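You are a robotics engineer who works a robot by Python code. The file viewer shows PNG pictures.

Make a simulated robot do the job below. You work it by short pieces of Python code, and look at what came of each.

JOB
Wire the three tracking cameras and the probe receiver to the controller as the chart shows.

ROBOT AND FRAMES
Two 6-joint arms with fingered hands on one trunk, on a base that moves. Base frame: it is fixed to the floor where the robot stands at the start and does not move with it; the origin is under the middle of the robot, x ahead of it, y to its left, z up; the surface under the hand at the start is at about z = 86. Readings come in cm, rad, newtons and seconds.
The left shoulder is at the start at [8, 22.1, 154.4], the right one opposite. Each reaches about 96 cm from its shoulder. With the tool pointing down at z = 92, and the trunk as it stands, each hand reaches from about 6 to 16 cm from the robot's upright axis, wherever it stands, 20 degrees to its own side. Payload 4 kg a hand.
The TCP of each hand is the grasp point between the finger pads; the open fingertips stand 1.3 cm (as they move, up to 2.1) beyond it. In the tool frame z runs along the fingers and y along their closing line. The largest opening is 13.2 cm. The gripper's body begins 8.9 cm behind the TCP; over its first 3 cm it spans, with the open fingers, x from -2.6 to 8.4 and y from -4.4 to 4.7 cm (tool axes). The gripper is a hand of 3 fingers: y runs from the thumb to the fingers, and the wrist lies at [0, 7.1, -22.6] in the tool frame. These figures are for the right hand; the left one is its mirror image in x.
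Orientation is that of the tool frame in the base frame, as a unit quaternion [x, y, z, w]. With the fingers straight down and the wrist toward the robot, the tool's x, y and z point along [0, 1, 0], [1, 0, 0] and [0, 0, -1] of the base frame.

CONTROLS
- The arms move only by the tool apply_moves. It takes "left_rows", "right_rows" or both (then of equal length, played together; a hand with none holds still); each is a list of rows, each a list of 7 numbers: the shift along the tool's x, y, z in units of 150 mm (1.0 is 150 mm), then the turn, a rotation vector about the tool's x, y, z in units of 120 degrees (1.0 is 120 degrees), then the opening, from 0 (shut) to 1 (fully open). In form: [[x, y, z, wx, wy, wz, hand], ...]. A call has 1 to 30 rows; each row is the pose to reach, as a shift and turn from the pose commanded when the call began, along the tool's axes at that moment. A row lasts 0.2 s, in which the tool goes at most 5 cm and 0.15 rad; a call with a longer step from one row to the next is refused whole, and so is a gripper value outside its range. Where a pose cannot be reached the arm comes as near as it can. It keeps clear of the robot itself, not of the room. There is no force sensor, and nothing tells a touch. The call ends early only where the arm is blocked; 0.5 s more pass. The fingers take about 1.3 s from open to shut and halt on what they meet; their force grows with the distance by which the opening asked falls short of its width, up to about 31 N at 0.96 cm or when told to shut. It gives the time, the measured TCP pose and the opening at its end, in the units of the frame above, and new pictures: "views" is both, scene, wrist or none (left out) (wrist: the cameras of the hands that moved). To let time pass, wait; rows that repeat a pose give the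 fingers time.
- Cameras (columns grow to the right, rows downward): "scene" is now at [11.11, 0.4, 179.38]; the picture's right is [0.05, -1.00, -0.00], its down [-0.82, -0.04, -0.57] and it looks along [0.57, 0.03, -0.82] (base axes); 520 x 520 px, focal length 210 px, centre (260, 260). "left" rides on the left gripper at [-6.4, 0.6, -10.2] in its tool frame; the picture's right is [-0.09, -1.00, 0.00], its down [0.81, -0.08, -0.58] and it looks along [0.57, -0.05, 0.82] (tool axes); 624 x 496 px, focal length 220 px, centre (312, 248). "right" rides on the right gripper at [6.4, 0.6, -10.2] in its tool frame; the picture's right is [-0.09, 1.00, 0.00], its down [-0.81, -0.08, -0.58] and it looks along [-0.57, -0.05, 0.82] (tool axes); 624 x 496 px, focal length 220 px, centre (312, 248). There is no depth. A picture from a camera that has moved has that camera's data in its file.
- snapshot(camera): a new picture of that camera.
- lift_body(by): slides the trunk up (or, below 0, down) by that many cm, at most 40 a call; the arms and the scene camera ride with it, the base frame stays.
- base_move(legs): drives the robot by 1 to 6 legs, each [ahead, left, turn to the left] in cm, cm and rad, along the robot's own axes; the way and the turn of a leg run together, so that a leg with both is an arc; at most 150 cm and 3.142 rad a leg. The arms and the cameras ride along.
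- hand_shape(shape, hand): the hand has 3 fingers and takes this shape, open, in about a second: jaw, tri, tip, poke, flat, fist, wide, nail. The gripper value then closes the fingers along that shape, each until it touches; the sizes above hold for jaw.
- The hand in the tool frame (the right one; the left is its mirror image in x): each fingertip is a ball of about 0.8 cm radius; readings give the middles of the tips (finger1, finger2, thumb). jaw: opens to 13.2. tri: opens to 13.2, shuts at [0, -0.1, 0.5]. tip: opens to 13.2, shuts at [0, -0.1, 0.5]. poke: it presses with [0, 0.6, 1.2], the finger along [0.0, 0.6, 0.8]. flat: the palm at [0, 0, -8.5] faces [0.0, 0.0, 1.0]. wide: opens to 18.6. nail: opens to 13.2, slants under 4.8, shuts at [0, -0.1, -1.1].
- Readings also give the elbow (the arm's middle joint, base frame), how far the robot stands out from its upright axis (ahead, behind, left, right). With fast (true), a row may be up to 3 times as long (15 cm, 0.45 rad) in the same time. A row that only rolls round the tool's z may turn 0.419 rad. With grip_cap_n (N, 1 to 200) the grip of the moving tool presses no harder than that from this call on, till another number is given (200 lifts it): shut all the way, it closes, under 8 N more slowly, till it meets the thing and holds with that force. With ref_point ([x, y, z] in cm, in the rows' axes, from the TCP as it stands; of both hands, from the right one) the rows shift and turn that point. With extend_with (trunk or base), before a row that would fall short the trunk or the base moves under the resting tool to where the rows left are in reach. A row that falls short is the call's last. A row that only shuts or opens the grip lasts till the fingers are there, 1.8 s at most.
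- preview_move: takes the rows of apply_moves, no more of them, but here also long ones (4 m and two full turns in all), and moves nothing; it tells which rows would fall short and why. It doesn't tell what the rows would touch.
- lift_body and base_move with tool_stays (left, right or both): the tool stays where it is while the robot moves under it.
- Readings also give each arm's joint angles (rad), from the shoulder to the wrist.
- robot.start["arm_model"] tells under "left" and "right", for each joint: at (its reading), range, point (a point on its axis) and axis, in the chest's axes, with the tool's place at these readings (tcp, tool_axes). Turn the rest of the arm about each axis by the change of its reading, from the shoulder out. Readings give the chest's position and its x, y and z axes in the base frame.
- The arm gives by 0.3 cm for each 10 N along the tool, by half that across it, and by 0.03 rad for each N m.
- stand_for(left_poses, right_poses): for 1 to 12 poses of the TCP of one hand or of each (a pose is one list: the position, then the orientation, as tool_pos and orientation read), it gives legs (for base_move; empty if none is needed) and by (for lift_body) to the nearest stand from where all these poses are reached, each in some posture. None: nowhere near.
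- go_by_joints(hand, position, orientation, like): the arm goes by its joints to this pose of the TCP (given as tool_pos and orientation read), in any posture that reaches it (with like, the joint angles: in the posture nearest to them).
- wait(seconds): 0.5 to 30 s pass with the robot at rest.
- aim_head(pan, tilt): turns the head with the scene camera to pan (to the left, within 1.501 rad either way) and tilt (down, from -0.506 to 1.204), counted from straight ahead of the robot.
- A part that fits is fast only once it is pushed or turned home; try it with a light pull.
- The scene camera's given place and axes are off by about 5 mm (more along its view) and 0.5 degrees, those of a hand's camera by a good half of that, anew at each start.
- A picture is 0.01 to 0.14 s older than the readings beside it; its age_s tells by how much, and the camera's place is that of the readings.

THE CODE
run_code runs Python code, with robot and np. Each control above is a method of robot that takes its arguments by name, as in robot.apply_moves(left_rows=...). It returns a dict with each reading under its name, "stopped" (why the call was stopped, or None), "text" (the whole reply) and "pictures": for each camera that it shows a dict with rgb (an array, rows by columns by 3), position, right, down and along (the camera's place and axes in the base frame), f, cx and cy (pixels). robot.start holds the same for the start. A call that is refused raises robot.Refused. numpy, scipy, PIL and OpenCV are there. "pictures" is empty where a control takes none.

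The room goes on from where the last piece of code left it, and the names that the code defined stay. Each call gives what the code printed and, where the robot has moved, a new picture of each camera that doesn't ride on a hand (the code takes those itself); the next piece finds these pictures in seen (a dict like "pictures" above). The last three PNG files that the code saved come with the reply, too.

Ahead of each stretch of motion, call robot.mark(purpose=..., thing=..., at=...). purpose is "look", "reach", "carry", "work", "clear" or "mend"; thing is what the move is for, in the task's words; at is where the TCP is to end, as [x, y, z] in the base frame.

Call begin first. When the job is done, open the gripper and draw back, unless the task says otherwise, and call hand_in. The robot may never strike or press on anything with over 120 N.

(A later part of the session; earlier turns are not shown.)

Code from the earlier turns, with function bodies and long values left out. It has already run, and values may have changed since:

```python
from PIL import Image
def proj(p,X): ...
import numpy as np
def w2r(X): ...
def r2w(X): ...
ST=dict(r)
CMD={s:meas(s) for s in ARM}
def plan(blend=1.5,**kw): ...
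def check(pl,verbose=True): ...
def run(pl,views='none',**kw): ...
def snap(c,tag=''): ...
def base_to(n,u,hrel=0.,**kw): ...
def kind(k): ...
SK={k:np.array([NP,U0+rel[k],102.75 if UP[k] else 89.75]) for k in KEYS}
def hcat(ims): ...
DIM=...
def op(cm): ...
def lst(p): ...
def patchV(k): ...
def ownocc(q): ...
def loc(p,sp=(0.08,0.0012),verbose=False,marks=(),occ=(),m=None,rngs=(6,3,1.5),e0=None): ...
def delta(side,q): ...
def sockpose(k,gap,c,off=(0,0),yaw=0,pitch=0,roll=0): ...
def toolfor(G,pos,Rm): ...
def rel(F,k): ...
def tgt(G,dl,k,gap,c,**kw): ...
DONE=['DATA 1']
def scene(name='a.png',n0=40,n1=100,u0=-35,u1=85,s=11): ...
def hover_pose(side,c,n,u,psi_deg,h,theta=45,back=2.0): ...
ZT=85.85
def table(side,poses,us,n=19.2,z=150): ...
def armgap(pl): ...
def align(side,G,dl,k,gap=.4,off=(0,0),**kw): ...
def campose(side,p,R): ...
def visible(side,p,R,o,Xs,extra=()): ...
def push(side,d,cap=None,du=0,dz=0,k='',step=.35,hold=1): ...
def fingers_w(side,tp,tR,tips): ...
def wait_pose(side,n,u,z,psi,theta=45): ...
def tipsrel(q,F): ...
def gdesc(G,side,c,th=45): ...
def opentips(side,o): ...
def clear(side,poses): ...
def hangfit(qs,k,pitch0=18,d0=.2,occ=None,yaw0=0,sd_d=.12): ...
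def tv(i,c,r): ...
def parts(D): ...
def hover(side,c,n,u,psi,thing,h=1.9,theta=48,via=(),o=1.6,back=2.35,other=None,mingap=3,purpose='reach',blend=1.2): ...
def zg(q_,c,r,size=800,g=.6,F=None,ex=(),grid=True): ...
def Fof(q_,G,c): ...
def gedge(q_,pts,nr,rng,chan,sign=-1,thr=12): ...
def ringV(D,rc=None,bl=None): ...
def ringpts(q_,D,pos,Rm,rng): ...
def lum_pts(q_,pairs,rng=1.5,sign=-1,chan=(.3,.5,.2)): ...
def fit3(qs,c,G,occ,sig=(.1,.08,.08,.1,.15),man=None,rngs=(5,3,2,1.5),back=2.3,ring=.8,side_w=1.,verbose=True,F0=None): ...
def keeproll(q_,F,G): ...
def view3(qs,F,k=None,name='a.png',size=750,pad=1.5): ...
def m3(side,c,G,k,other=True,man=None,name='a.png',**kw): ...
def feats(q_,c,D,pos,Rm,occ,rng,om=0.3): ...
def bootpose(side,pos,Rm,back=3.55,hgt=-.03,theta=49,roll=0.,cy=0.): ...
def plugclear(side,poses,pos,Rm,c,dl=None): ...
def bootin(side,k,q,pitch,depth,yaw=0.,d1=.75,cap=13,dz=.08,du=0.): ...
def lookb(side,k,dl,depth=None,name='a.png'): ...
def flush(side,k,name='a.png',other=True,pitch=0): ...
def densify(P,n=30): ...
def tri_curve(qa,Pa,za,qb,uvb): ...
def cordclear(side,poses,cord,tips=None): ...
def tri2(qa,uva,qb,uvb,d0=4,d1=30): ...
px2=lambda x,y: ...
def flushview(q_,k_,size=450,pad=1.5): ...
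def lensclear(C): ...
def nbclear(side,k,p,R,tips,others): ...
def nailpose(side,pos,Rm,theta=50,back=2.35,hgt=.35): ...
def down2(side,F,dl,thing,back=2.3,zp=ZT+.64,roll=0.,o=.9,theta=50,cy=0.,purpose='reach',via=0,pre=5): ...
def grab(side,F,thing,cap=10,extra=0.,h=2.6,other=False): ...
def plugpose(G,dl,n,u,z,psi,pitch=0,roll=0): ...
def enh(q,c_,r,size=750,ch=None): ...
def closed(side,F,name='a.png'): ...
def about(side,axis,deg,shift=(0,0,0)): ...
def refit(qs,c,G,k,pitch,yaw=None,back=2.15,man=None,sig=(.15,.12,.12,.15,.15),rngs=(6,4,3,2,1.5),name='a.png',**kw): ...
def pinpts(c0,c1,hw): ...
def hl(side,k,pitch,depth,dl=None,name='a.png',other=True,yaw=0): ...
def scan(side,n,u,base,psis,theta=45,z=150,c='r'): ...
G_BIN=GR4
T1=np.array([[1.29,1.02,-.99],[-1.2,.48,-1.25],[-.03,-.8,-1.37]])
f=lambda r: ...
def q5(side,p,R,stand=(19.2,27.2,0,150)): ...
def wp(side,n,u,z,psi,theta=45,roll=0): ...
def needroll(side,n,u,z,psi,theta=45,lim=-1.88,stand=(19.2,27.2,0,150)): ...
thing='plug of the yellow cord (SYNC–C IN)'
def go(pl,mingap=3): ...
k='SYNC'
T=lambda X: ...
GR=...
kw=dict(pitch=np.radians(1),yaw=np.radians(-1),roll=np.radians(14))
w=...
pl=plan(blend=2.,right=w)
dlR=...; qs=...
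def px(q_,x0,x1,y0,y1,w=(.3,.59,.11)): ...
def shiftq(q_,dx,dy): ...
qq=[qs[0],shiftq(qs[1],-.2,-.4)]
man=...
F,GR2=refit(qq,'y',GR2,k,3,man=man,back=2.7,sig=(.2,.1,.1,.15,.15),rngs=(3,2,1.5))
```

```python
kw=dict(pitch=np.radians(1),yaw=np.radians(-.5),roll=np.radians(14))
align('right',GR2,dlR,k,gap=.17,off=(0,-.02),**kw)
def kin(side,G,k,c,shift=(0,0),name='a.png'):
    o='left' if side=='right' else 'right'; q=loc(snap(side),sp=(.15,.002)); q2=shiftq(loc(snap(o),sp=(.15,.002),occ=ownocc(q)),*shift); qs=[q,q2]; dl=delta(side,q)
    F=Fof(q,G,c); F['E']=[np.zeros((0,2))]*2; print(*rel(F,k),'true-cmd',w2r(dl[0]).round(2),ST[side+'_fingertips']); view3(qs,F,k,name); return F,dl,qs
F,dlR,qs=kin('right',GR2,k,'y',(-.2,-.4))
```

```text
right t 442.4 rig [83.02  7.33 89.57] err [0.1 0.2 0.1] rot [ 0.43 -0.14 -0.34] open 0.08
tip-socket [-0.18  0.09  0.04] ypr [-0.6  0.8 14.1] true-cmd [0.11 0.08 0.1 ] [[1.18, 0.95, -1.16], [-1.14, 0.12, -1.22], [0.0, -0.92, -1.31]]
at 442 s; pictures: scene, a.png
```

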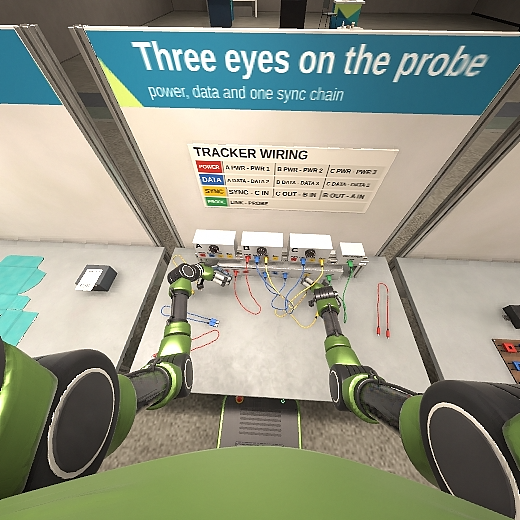

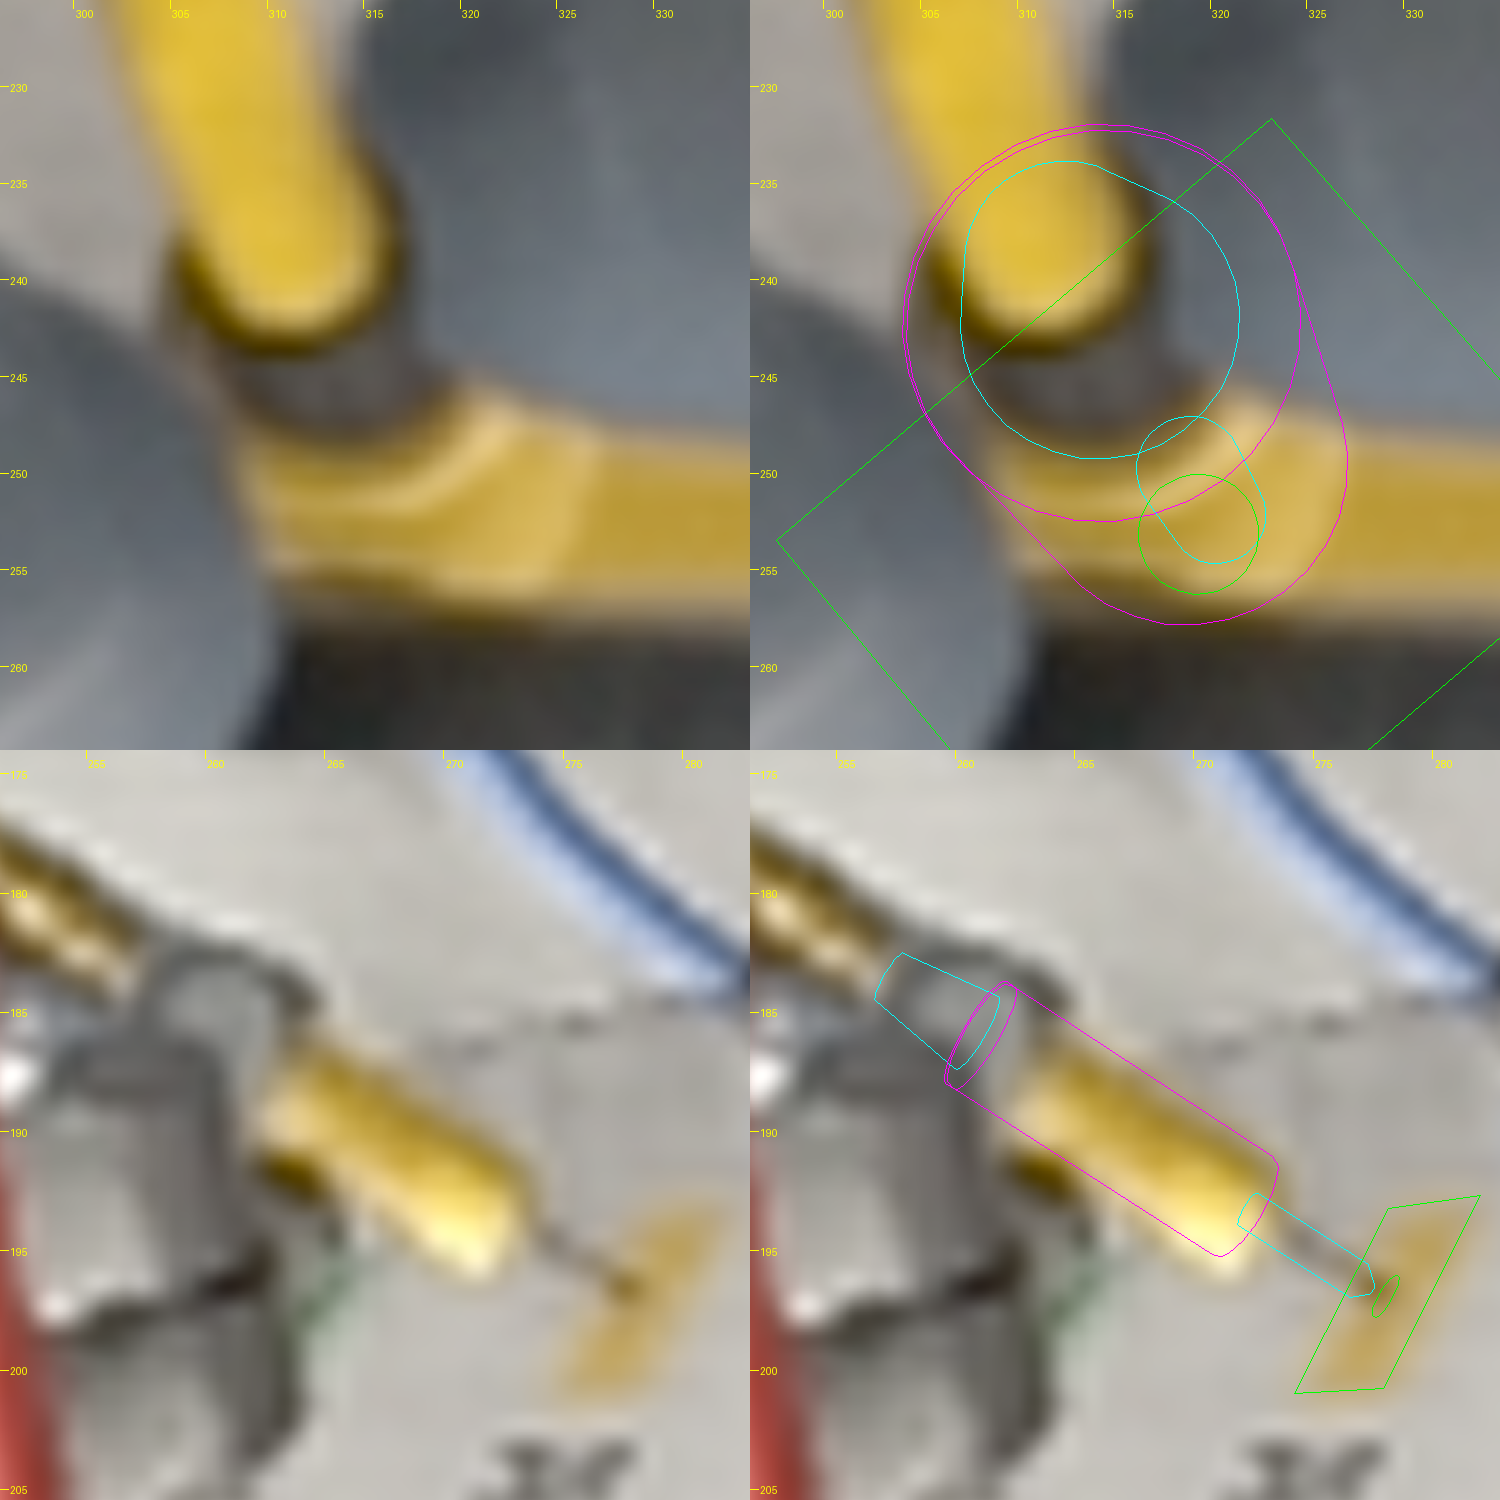

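```python
print(nbclear('right',k,*toolfor(GR2,*sockpose(k,-1.36,'y',**kw)),ST['right_fingertips'],DONE))
p0,R0=CMD['right']; robot.mark(purpose='work',thing='plug into SYNC',at=lst(p0+r2w([1.6,-.1,-.09])))
run({'right':[(p0+r2w(v),R0,0.) for v in ([.03,-.1,-.09],[.25,-.1,-.09],[.5,-.1,-.09],[.75,-.1,-.09],[1.,-.1,-.09],[1.,-.1,-.09])]},grip_cap_n=12)
def hl(side,k,pitch,depth,dl=None,name='a.png',other=True,yaw=0,shift=(0,0)):
    o='left' if side=='right' else 'right'; q=loc(snap(side),sp=(.15,.002)); qs=[q]; occ=[ownocc(q)]
    if other: q2=shiftq(loc(snap(o),sp=(.15,.002),occ=occ[0]),*shift); qs.append(q2); occ.append(occ[0]+ownocc(q2))
    if dl is not None: print('lag',w2r(delta(side,q)[0]-dl[0]).round(2))
    Fh=hangfit(qs,k,pitch,depth,occ=occ,sd_d=.2,yaw0=yaw); view3(qs,Fh,k,name,size=600); print(tipsrel(q,Fh).round(2).tolist(),ST[side+'_fingertips']); return Fh,qs
Fh,qs=hl('right',k,1,.5,dlR,shift=(-.2,-.4))
```

```text
({}, 'panel', 0.89, 'lens', 10.42)
right t 443.8 rig [83.53  7.08 89.3 ] err [-0.39  0.04 -0.08] rot [ 0.26  0.14 -0.28] open 0.0
lag [-0.35 -0.11 -0.15]
y mid [84.04  7.24 89.69] ypr [-0.7  3.2 -0. ] sd [0.05 0.01 0.01] [0.5 0.6 0. ] n [22, 26] rms 0.38 bias [-0.13  0.01] bw 0.71
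('tip-socket', array([ 0.42, -0.02,  0.09]), 'ypr', array([-0.7,  3.2, -0. ]))
[[-3.18, 0.78, 0.14], [-1.7, -1.1, 0.94], [-2.57, -1.32, -0.24]] [[1.18, 0.95, -1.16], [-1.16, 0.01, -1.32], [-0.01, -0.88, -1.39]]
at 444 s; pictures: scene, a.png
```

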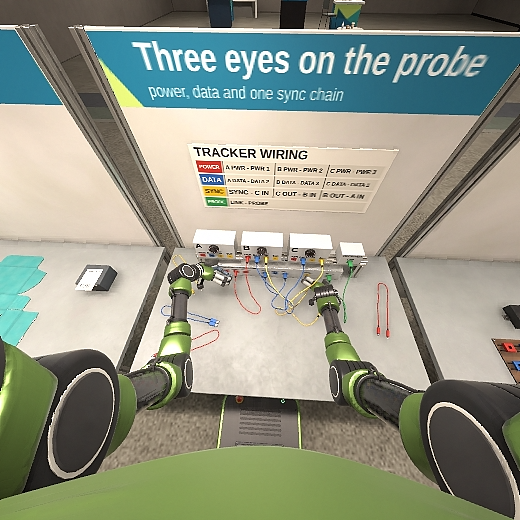

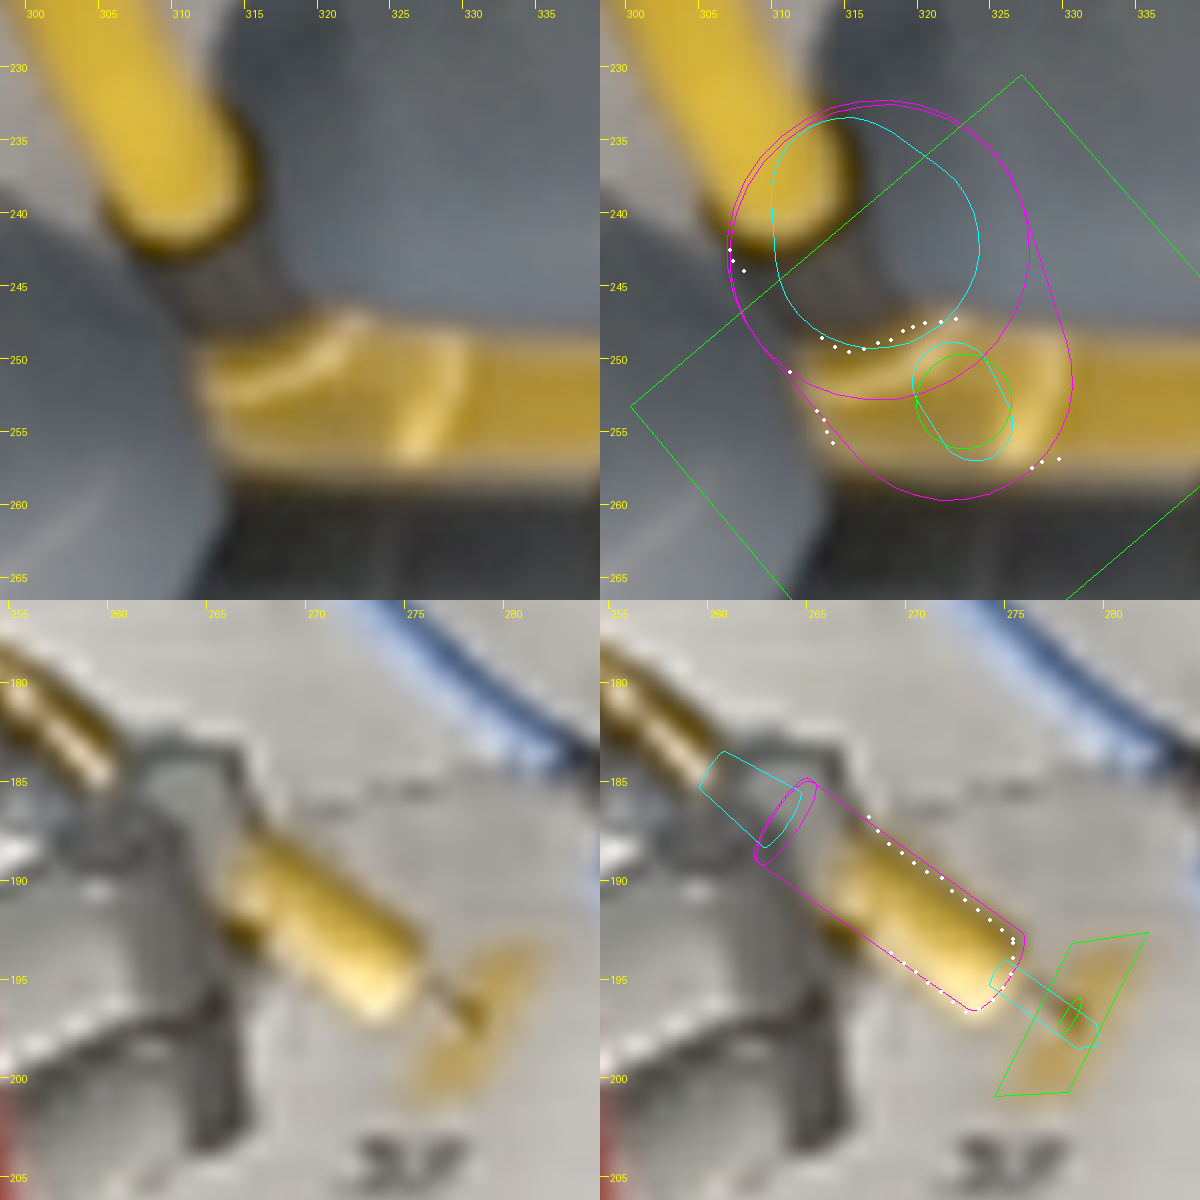

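```python
push('right',1.2,cap=14,du=.06,dz=.15,k=k,step=.27)
Fh,qs=hl('right',k,0,1.3,dlR,shift=(-.2,-.4))
```

```text
right t 445.4 rig [84.33  7.03 89.4 ] err [-0.8  -0.06 -0.13] rot [0.21 0.17 0.11] open 0.0
lag [-0.94 -0.16 -0.28]
y mid [84.78  7.24 89.74] ypr [-0.7  2.4  0. ] sd [0.14 0.02 0.02] [0.7 0.7 0. ] n [16, 16] rms 0.46 bias [-0.13  0.01] bw 0.73
('tip-socket', array([ 1.16, -0.02,  0.1 ]), 'ypr', array([-0.7,  2.4,  0. ]))
[[-3.37, 0.82, 0.17], [-1.89, -1.2, 0.86], [-2.69, -1.1, -0.19]] [[1.19, 1.03, -1.23], [-1.14, -0.11, -1.36], [0.04, -0.64, -1.35]]
at 445 s; pictures: scene, a.png
```

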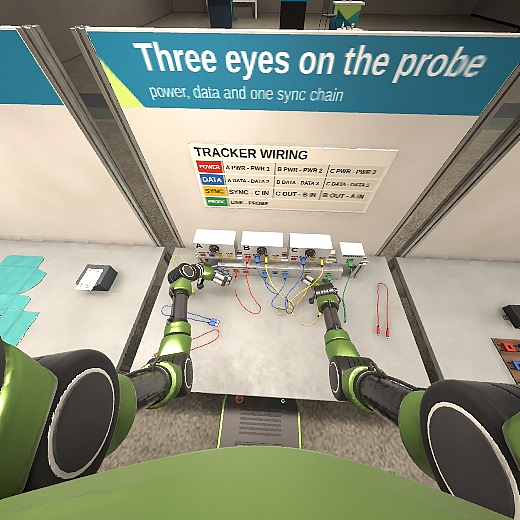

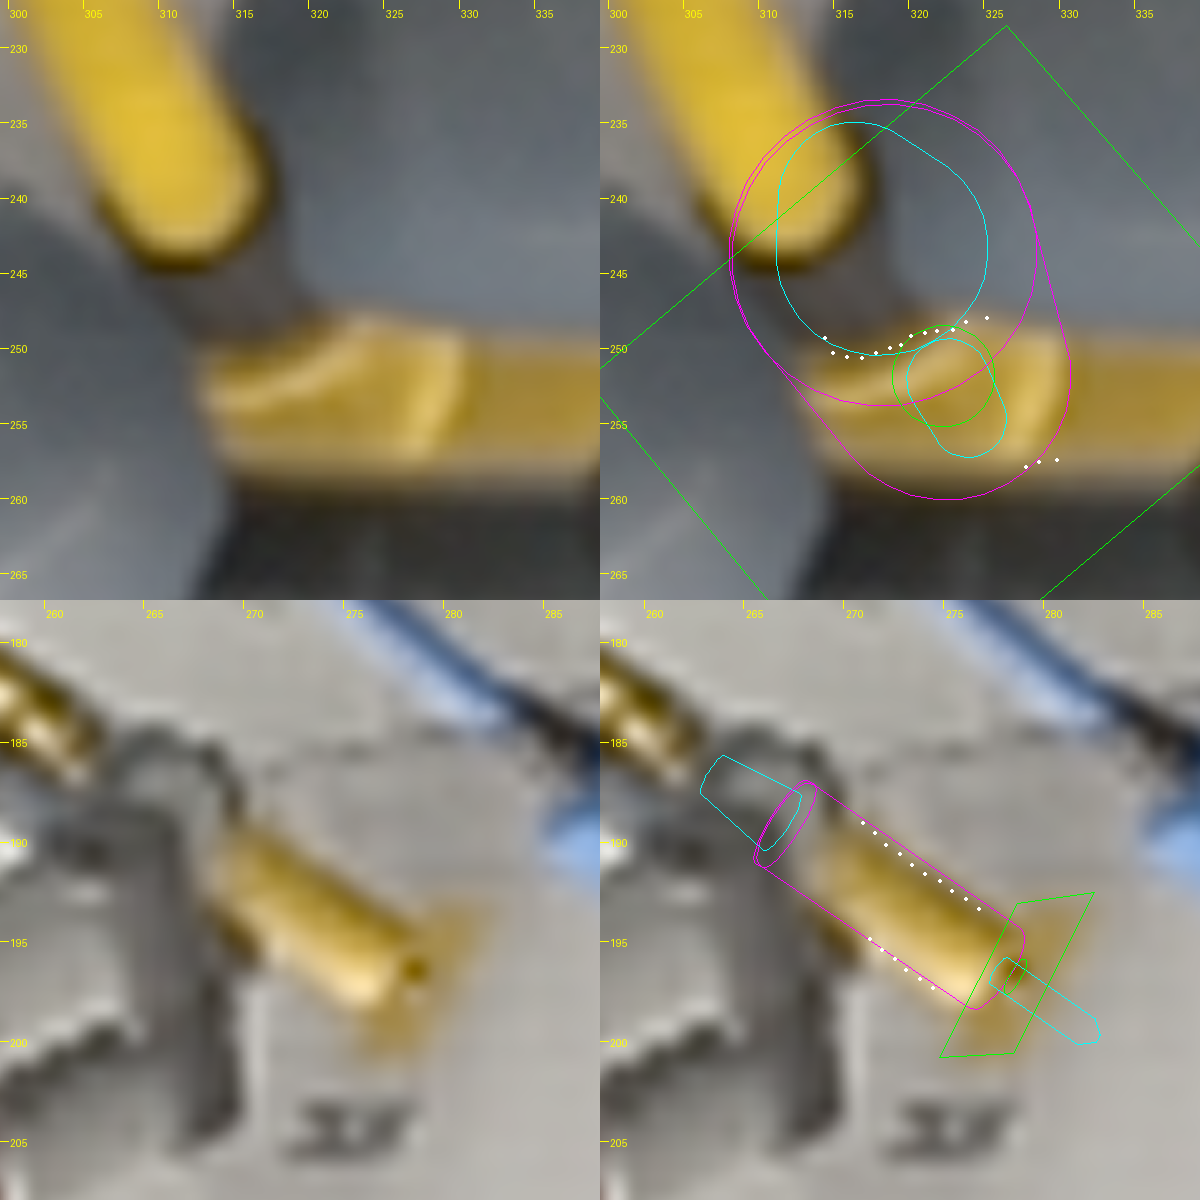

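```python
p0,R0=CMD['right']; robot.mark(purpose='work',thing='plug into SYNC: press home',at=lst(p0+r2w([.15,.08,.35])))
run({'right':[(p0+r2w(v),R0,0.) for v in ([0,.05,.18],[.05,.08,.35],[.15,.08,.35],[.15,.08,.35])]})
Fh,qs=hl('right',k,0,1.3,dlR,shift=(-.2,-.4))
```

```text
right t 446.3 rig [84.66  7.23 89.55] err [-0.62  0.06 -0.33] rot [ 0.37  0.24 -0.21] open 0.0
lag [-0.69 -0.15 -0.41]
y mid [84.84  7.25 89.83] ypr [-0.9 -1.6  0. ] sd [0.18 0.02 0.02] [0.7 0.9 0. ] n [10, 11] rms 0.31 bias [-0.14  0.  ] bw 0.72
('tip-socket', array([ 1.23, -0.02,  0.01]), 'ypr', array([-0.9, -1.6,  0. ]))
[[-3.04, 0.9, 0.17], [-1.6, -1.11, 0.96], [-2.32, -1.01, -0.14]] [[1.19, 1.03, -1.23], [-1.14, -0.11, -1.36], [0.04, -0.64, -1.35]]
at 446 s; pictures: scene, a.png
```

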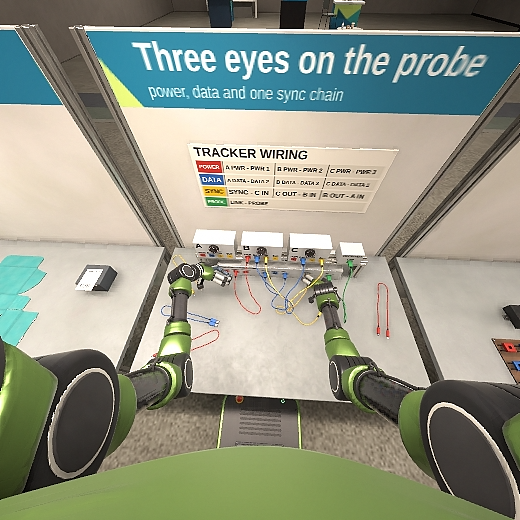

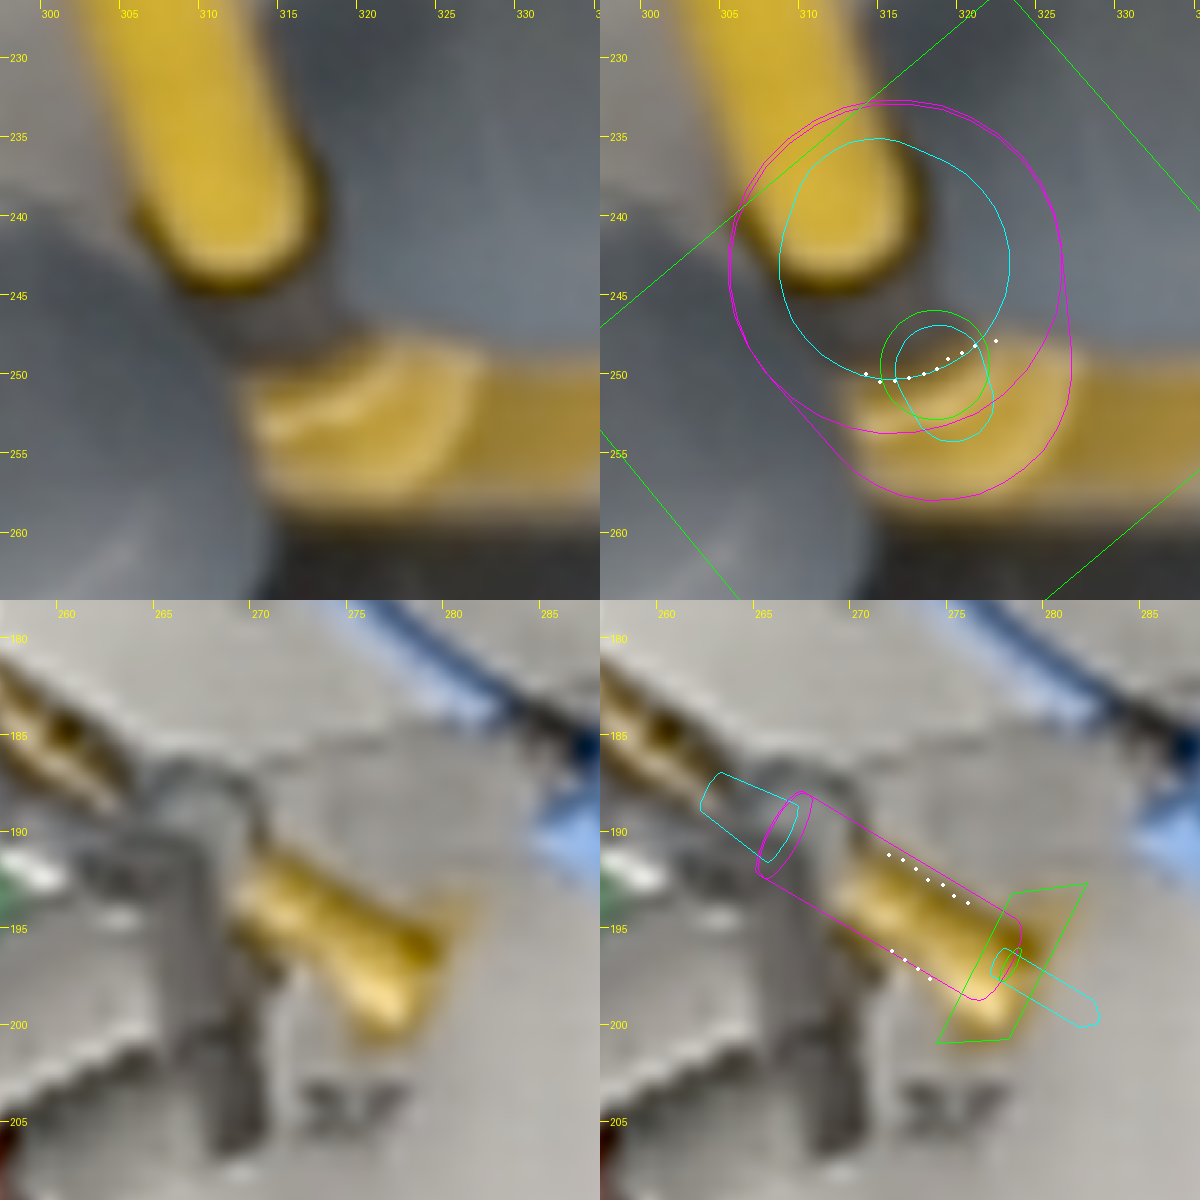

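```python
push('right',-1.05,dz=-.33,du=-.08,k=k,step=.4)
q=loc(snap('right'),sp=(.15,.002)); print('lag',w2r(delta('right',q)[0]-dlR[0]).round(2))
q2=shiftq(loc(snap('left'),sp=(.15,.002),occ=ownocc(q)),-.2,-.4); hcat([flushview(q2,k,450),flushview(q,k,450)]).save('b.png')
qsn=scene('a.png',n0=48,n1=92,u0=-14,u1=34,s=24)
```

```text
right t 447.6 rig [84.53  7.2  89.75] err [0.31 0.11 0.2 ] rot [ 0.21 -0.27 -0.19] open 0.0
lag [ 0.19 -0.02  0.02]
at 448 s; pictures: scene, b.png, a.png
```

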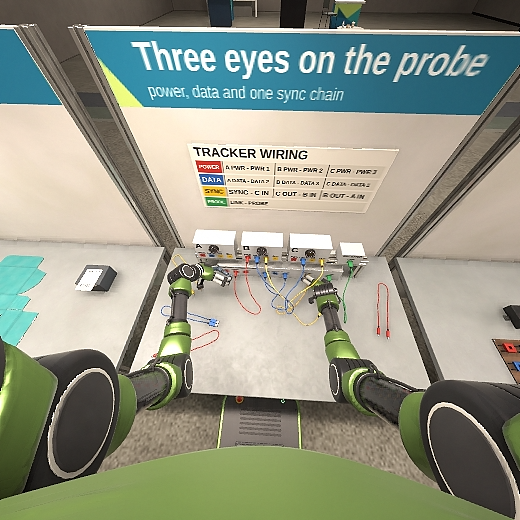

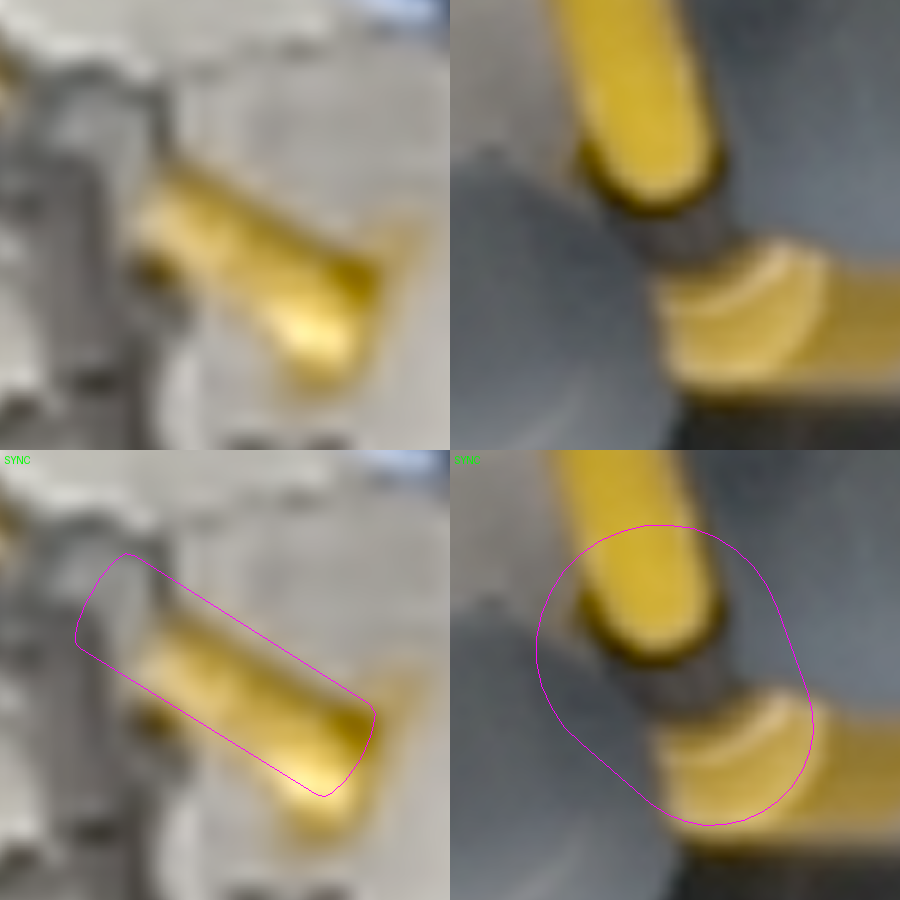

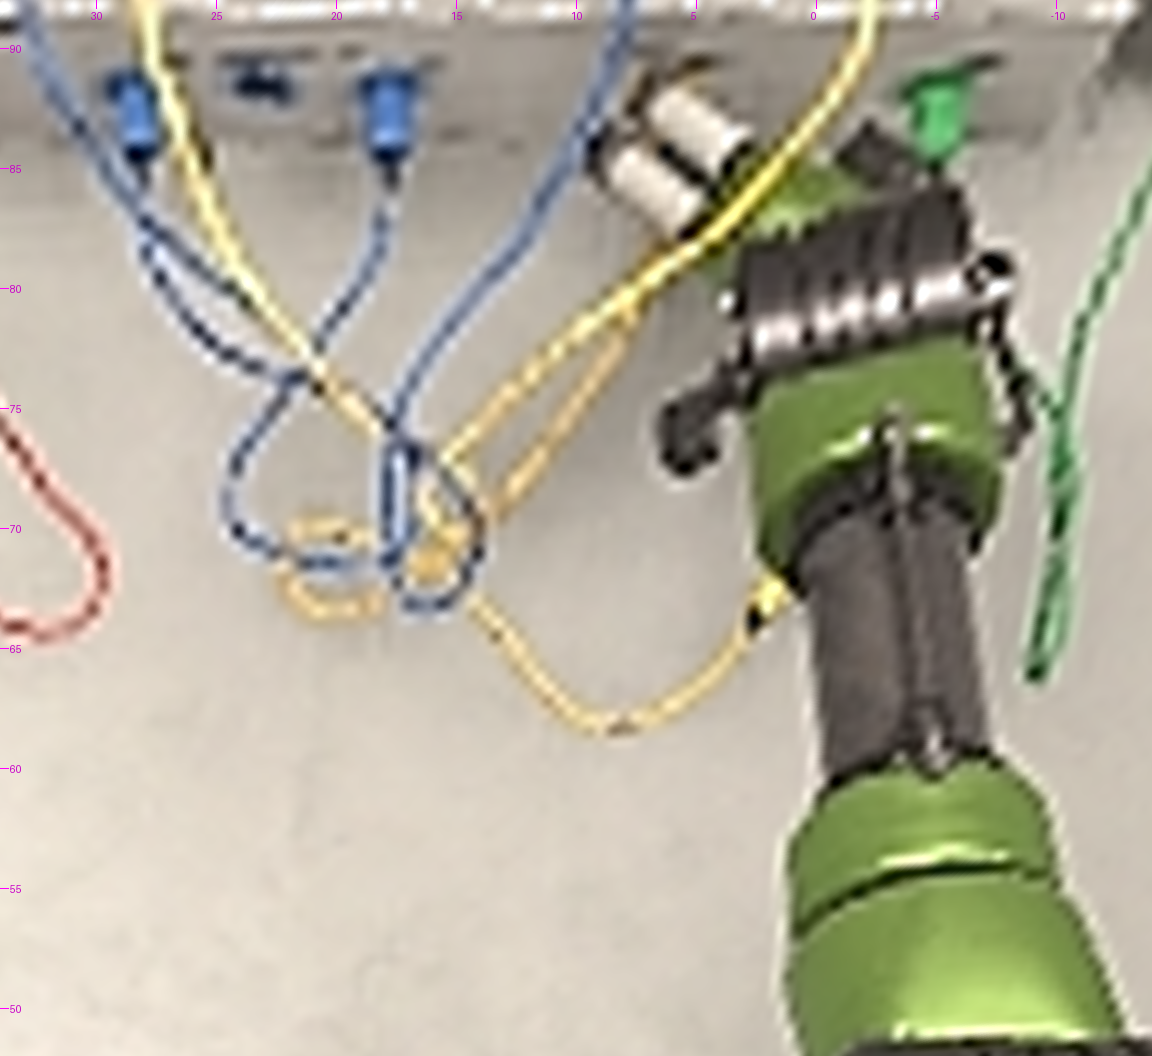

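```python
DONE.append('SYNC'); k='C IN'
def mirrorG(G):
    S=np.diag([-1.,1,1]); return (S@G[0],S@G[1]@np.diag([1.,-1,1]))
GLy=mirrorG(G_BIN); print(gdesc(GLy,'left','y'))
T1L=T1*[-1,1,1]
for ro in (-6,0,4,8,12):
    a=toolfor(GLy,*sockpose(k,-.35,'y',roll=np.radians(ro),pitch=np.radians(3))); print(ro,'held',f(nbclear('left',k,*a,T1L,['C DATA','C OUT'])),'open',f(nbclear('left',k,*a,opentips('left',.9),['C DATA','C OUT'])))
aL=toolfor(GLy,*sockpose(k,.3,'y',roll=np.radians(4),pitch=np.radians(3)))
ex=fingers_w('left',*aL,T1L)+[parts(DIM[kind(k_)])['body']@sockpose(k_,-1.36,kind(k_))[1].T+sockpose(k_,-DIM[kind(k_)]['nl'],kind(k_))[0] for k_ in ('C OUT','LINK')]
Xs=[r2w(SK[k]+[-x,0,0]) for x in (0,.8,1.6,2.3)]
for n_,u_,z_,psi,th in ((78,-12,110,70,55),(78,-12,112,70,55),(78,-10,110,70,60),(78,-10,110,75,65),(79,-10,110,75,65),(78,-14,108,70,60),(78,-16,109,70,60)):
    w_=wait_pose('right',n_,u_,z_,psi,th); print((n_,u_,z_,psi,th),visible('right',*w_,2.,Xs,ex),w2r(campose('right',*w_)['position']).round(1),clear('right',[(*w_,op(2.))])); table('right',[w_],[4],z=157.3)
table('left',[hover_pose('left','y',67.5,1.5,-41,0,theta=45),aL],[0,4,8],z=157.3)
table('right',[hover_pose('right','r',61,-23.5,176,0,theta=45),wait_pose('right',82,15.5,102.75,10,45)],[0,4,8],z=157.3)
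```

```text
('front face from pinch', array([ 2.53,  0.37, -0.22]), 'yaw,pitch,roll', array([10.7,  5.7,  1.1]))
-6 held [-0.05, 0.91, 1.32, 1.33] open [-0.51, 0.93, 1.02, 1.56]
0 held [0.36, 0.57, 1.31, 1.56] open [-0.14, 0.58, 1.01, 1.81]
4 held [0.6, 0.34, 1.31, 1.69] open [0.11, 0.33, 1.0, 1.94]
8 held [0.84, 0.12, 1.3, 1.78] open [0.37, 0.09, 0.99, 2.05]
12 held [1.08, -0.08, 1.29, 1.86] open [0.62, -0.15, 0.98, 2.16]
(78, -12, 110, 70, 55) ([[331.0, 193.0], [335.0, 190.0], [339.0, 186.0], [343.0, 184.0]], [5.5, 5.6, 2.1, -2.1]) [ 70.8 -20.6 111. ] ('max n', [82.4], 'min z', [23.03])
right 19.2 4 157.3 ['0.76[0.4 -1.1 -2.2|1.8]']
(78, -12, 112, 70, 55) ([[325.0, 180.0], [329.0, 177.0], [333.0, 174.0], [337.0, 171.0]], [7.6, 7.7, 2.5, -2.3]) [ 70.8 -20.6 113. ] ('max n', [82.4], 'min z', [25.03])
right 19.2 4 157.3 ['0.71[0.3 -1.1 -2.1|1.9]']
(78, -10, 110, 70, 60) ([[316.0, 182.0], [321.0, 178.0], [325.0, 175.0], [329.0, 172.0]], [5.6, 5.7, 1.2, -3.0]) [ 70.8 -18.7 110.1] ('max n', [82.4], 'min z', [23.0])
right 19.2 4 157.3 ['0.78[0.4 -1.0 -2.2|1.8]']
(78, -10, 110, 75, 65) ([[298.0, 177.0], [303.0, 173.0], [307.0, 170.0], [311.0, 167.0]], [4.4, 4.5, 2.7, -1.5]) [ 71.6 -19.2 109.2] ('max n', [83.0], 'min z', [22.8])
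right 19.2 4 157.3 ['0.70[0.6 -1.0 -2.3|1.7]']
(79, -10, 110, 75, 65) ([[304.0, 173.0], [308.0, 169.0], [313.0, 166.0], [317.0, 162.0]], [4.4, 4.5, 3.8, -0.6]) [ 72.6 -19.2 109.2] ('max n', [84.0], 'min z', [22.8])
right 19.2 4 157.3 ['0.70[0.6 -1.0 -2.3|1.7]']
(78, -14, 108, 70, 60) ([[337.0, 192.0], [341.0, 189.0], [346.0, 186.0], [350.0, 183.0]], [1.7, 1.7, 3.9, 0.0]) [ 70.8 -22.7 108.1] ('max n', [82.4], 'min z', [21.0])
right 19.2 4 157.3 ['0.72[0.5 -1.0 -2.3|1.7]']
(78, -16, 109, 70, 60) ([[341.0, 185.0], [345.0, 182.0], [349.0, 179.0], [352.0, 176.0]], [2.2, 2.3, 4.0, 0.3]) [ 70.8 -24.7 109.1] ('max n', [82.4], 'min z', [22.0])
right 19.2 4 157.3 ['0.68[0.5 -1.1 -2.3|1.7]']
left 19.2 0 157.3 ['1.01[-0.8 -0.9 -0.6|1.3]', '0.45[-0.7 -1.6 -0.6|1.4]']
left 19.2 4 157.3 ['0.94[-0.8 -1.0 -0.5|1.3]', '0.41[-0.7 -1.6 -0.5|1.4]']
left 19.2 8 157.3 ['0.86[-0.8 -1.0 -0.4|1.2]', '0.39[-0.7 -1.6 -0.5|1.3]']
right 19.2 0 157.3 ['0.31[0.6 -1.5 2.0|0.6]', '0.45[-0.7 -1.6 -0.1|0.8]']
right 19.2 4 157.3 ['0.22[0.5 -1.6 2.0|0.5]', '0.42[-0.7 -1.6 -0.2|1.0]']
right 19.2 8 157.3 ['0.02[0.5 -1.5 1.9|0.4]', '0.42[-0.7 -1.6 -0.3|1.1]']
at 448 s; pictures: none, as the robot has not moved
```

```python
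p0,R0=CMD['right']; pl_,Rl_=CMD['left']
wr=[(p0+r2w([-.6,0,.4]),R0,op(1.3),.3),(p0+r2w([-4,0,1.8]),R0,op(1.5),.7),(p0+r2w([-17,0,2.5]),R0,op(2.),1.),(*wait_pose('right',62,8,107,35,55),op(2.),1.)]
wl=[(*wait_pose('left',72,46,104,-72,50),op(2.),.5),(*wait_pose('left',64,42,107,-50,45),op(1.6),.5)]
pl=plan(blend=1.5,right=wr,left=wl); print(check(pl),armgap(pl))
robot.mark(purpose='clear',thing='yellow plug in SYNC',at=lst(wr[-1][0]))
run({'right':[(p0,R0,op(1.2))]+pl['right'][1:],'left':pl['left']})
robot.mark(purpose='reach',thing='other plug of the yellow cord (SYNC–C IN)',at=lst(r2w([67.5,1.5,89])))
base_to(19.2,2.)
print(w2r(CMD['left'][0]).round(1),w2r(CMD['right'][0]).round(1),ST['chest position'])
qsn=scene('a.png',n0=45,n1=100,u0=-38,u1=42,s=17)
```

```text
right rows 12 min margin [1.83 0.6  0.36 2.49 1.14 1.7 ] max step 0.15 end q [ 0.03 -0.55  0.    2.2  -0.29 -0.87 -1.3 ]
left rows 12 min margin [1.64 0.76 0.39 2.25 0.92 0.41] max step 0.13 end q [-0.1  -0.39  0.    2.18 -0.23 -1.09 -1.56]
True 26.0
right t 450.6 rig [ 62.96   8.08 107.06] err [ 0.03 -0.2   0.06] rot [ 0.05  0.19 -0.3 ] open 1.89
left t 450.6 rig [ 64.81  41.7  106.91] err [-0.01  0.2   0.07] rot [-0.05 -0.31 -0.23] open 1.65
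base [18.9  2.6  0. ] 0.09 None
[ 65.   16.6 106.9] [ 63.  -17.  107.2] [19.04, -2.78, 157.52]
at 453 s; pictures: scene, a.png
```

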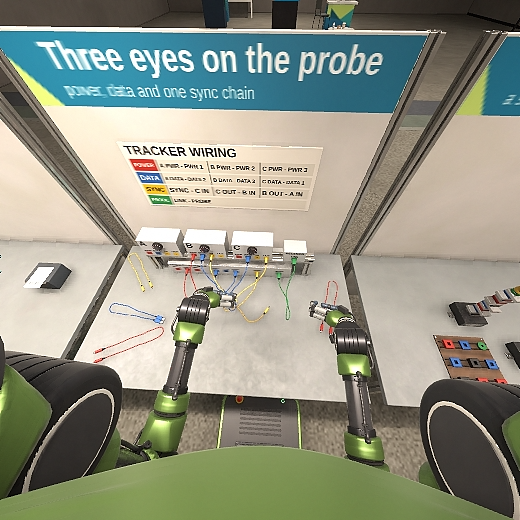

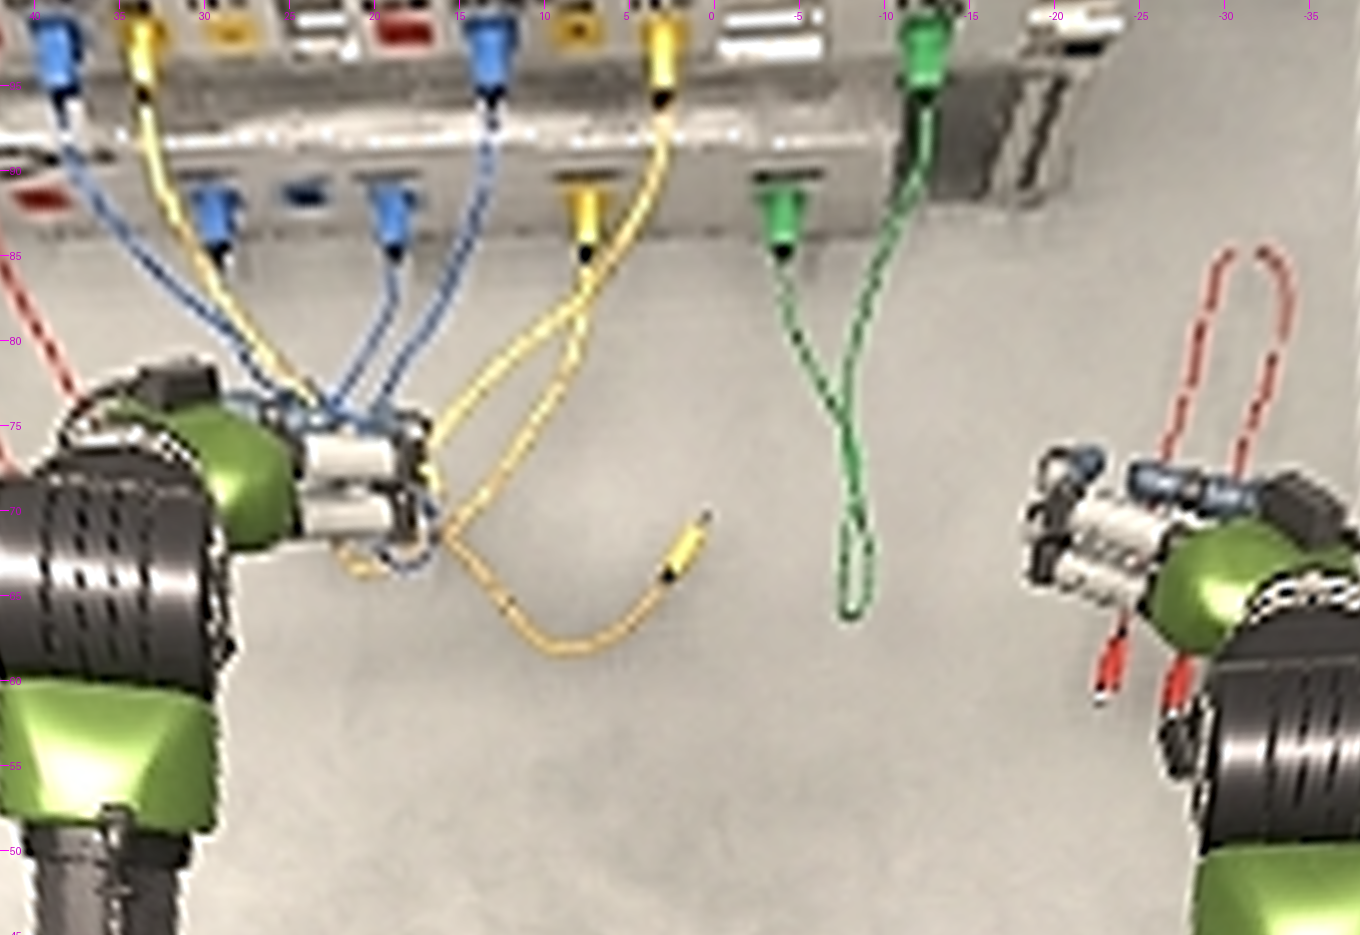

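```python
thing='other plug of the yellow cord (SYNC–C IN)'
F,dlL,q=hover('left','y',67.7,1.6,-39,thing,h=2.2,theta=45,back=2.3,via=[(*wait_pose('left',63,5,103,-42,45),op(1.6),.9)],blend=2.,other={'right':[(*wait_pose('right',74,-15,111,65,62),op(2.),.7),(*wait_pose('right',79,-11,110,75,65),op(2.),.5)]})
q2=loc(snap('right'),sp=(.15,.002),verbose=True); hcat([Image.fromarray(q2['rgb']).resize((1000,795),Image.LANCZOS),flushview(q2,'SYNC',397)]).save('b.png')
```

```text
('max n', [66.3, 65.2, 66.8, 68.8], 'min z', [19.97, 17.11, 9.76, 2.33])
left rows 11 min margin [1.23 0.77 0.4  2.13 0.76 1.47] max step 0.2 end q [-0.64 -0.09  0.    1.38 -0.74 -1.03 -0.53]
right rows 11 min margin [1.65 0.63 0.36 2.26 0.98 0.72] max step 0.18 end q [ 0.16  0.08  0.    1.67  0.6  -1.01 -2.28]
arm gap 16.4
left t 456.5 rig [67.93  1.81 88.83] err [-0.01 -0.01  0.2 ] rot [0.26 0.24 0.07] open 1.63
right t 456.5 rig [ 79.68 -10.17 110.1 ] err [ 0.14  0.03 -0.06] rot [-0.22  0.06 -0.43] open 1.89
loc left 333 7 pts 256 e [0.02 0.02 0.03] [-0.09  0.15  0.12] sd [0.011 0.038 0.071] bias 0.06 rms 0.15
true-cmd [ 0.04 -0.01  0.08]
y mid [67.76  1.74 86.38] ypr [-32.3  -0.1   0. ] sd [0.03 0.01 0.01] [0.2 0.2 0.1] n [129] rms 0.21 bias [0.02 0.  ] bw 0.75
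[[-2.19, -1.77, 2.69], [-0.59, -0.84, 4.17], [-2.28, 1.79, 2.38]]
loc right 334 6 pts 192 e [ 0.04  0.09 -0.01] [ 0.05  0.08 -0.02] sd [0.03  0.013 0.015] bias -0.05 rms 0.25
at 457 s; pictures: scene, a.png, b.png
```

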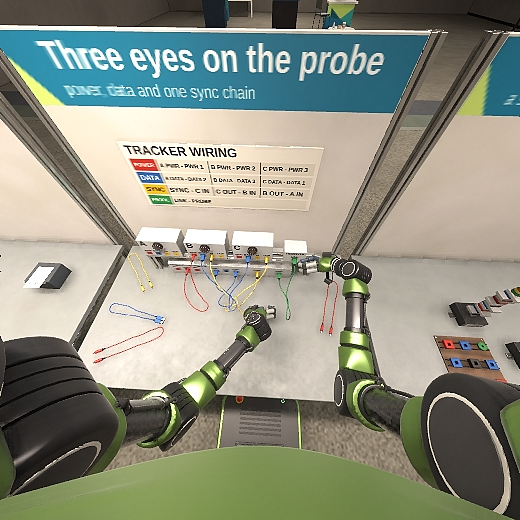

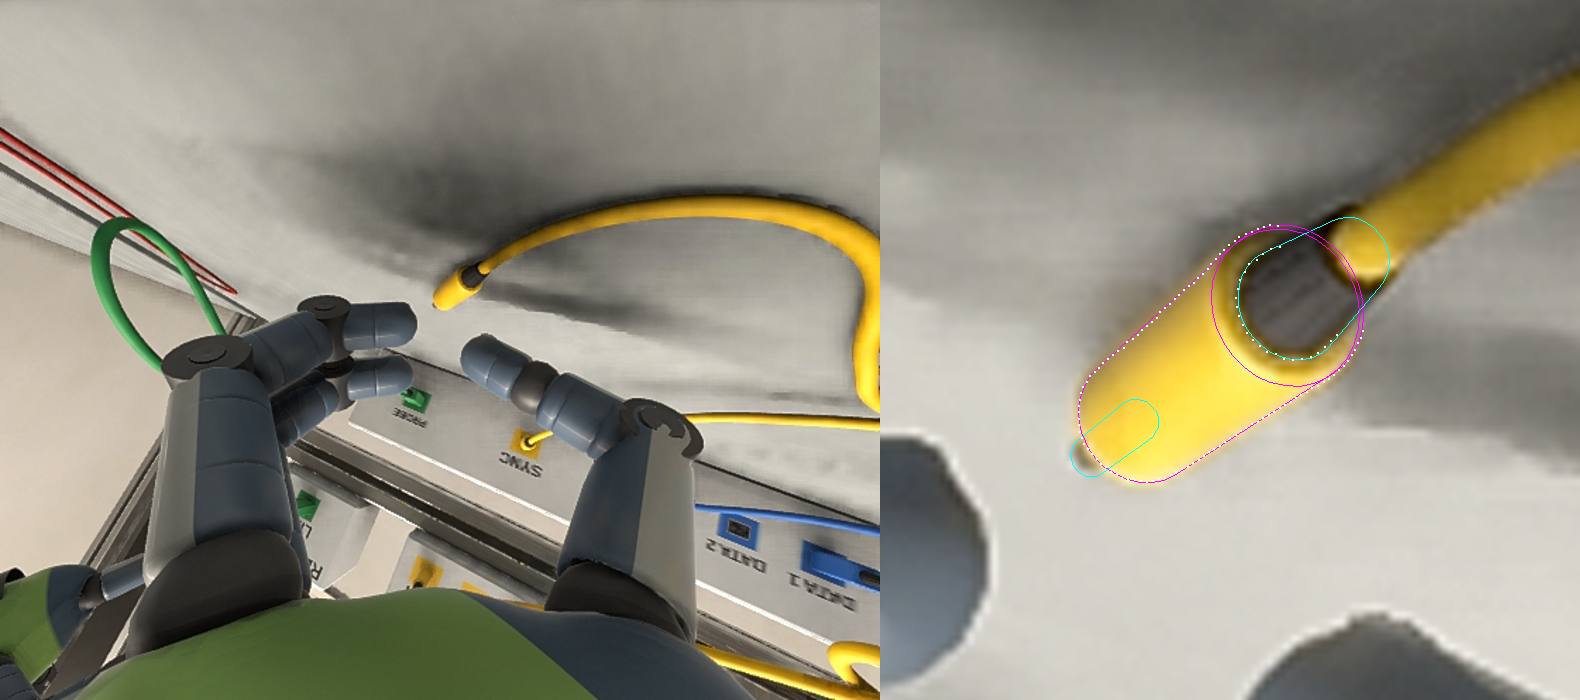

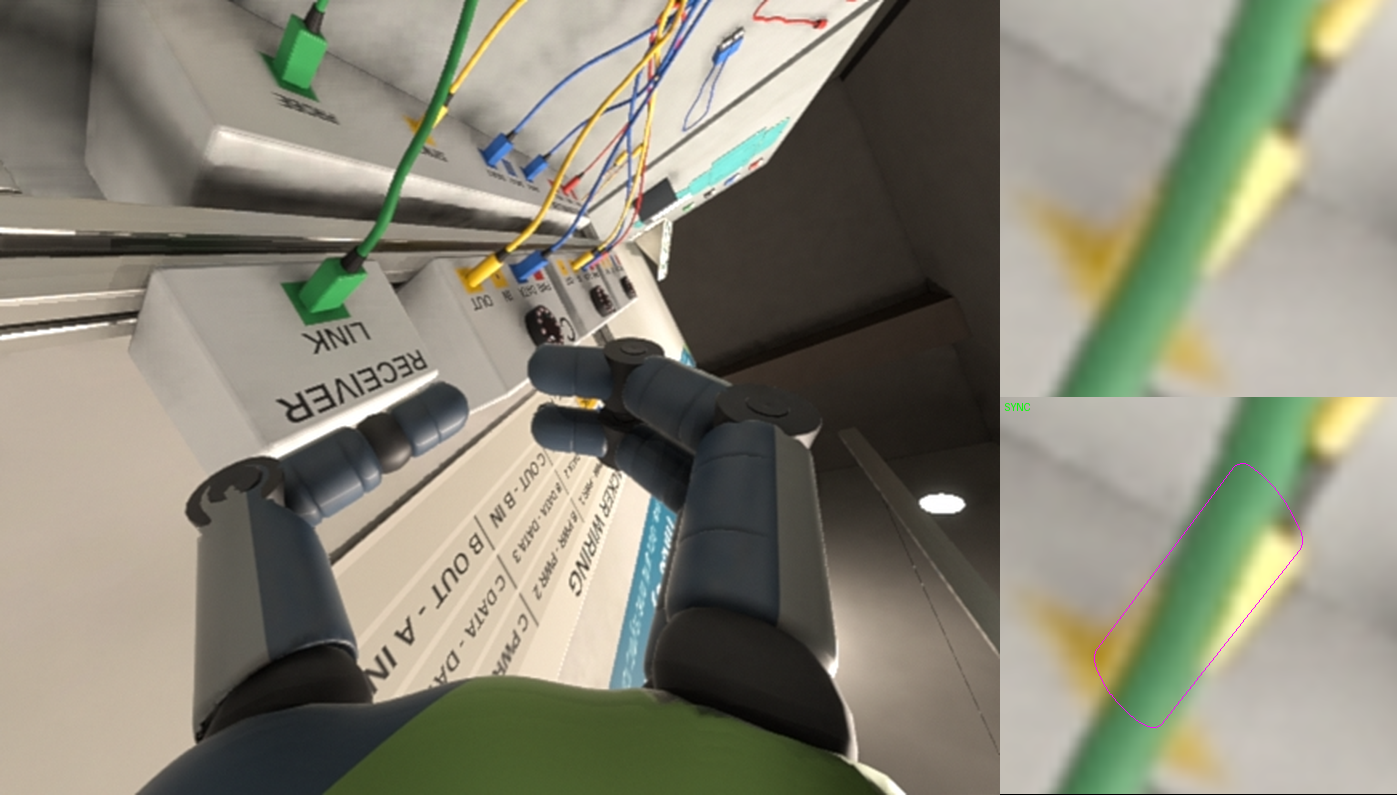

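```python
q,F1=down2('left',F,dlL,thing,back=2.3,zp=ZT+.7,o=.9,theta=45,pre=-6,roll=-5,cy=.05)
```

```text
left t 458.2 rig [68.07  2.06 86.47] err [0.17 0.12 0.21] rot [-0.15 -0.07 -0.12] open 0.9
y mid [67.59  1.83 86.38] ypr [-34.2  -0.1   0. ] sd [0.05 0.02 0.01] [0.4 0.2 0.1] n [85] rms 0.2 bias [0.08 0.  ] bw 0.74
tips [[-1.16, 1.11, -0.97], [1.17, 1.2, -1.08], [0.03, -1.22, -1.38]] rel plug [[-2.12, -1.12, 0.32], [-0.69, -0.03, 1.81], [-2.31, 1.56, 0.3]] true-cmd [0.07 0.13 0.19] was [ 0.04 -0.01  0.08]
at 458 s; pictures: scene, a.png
```

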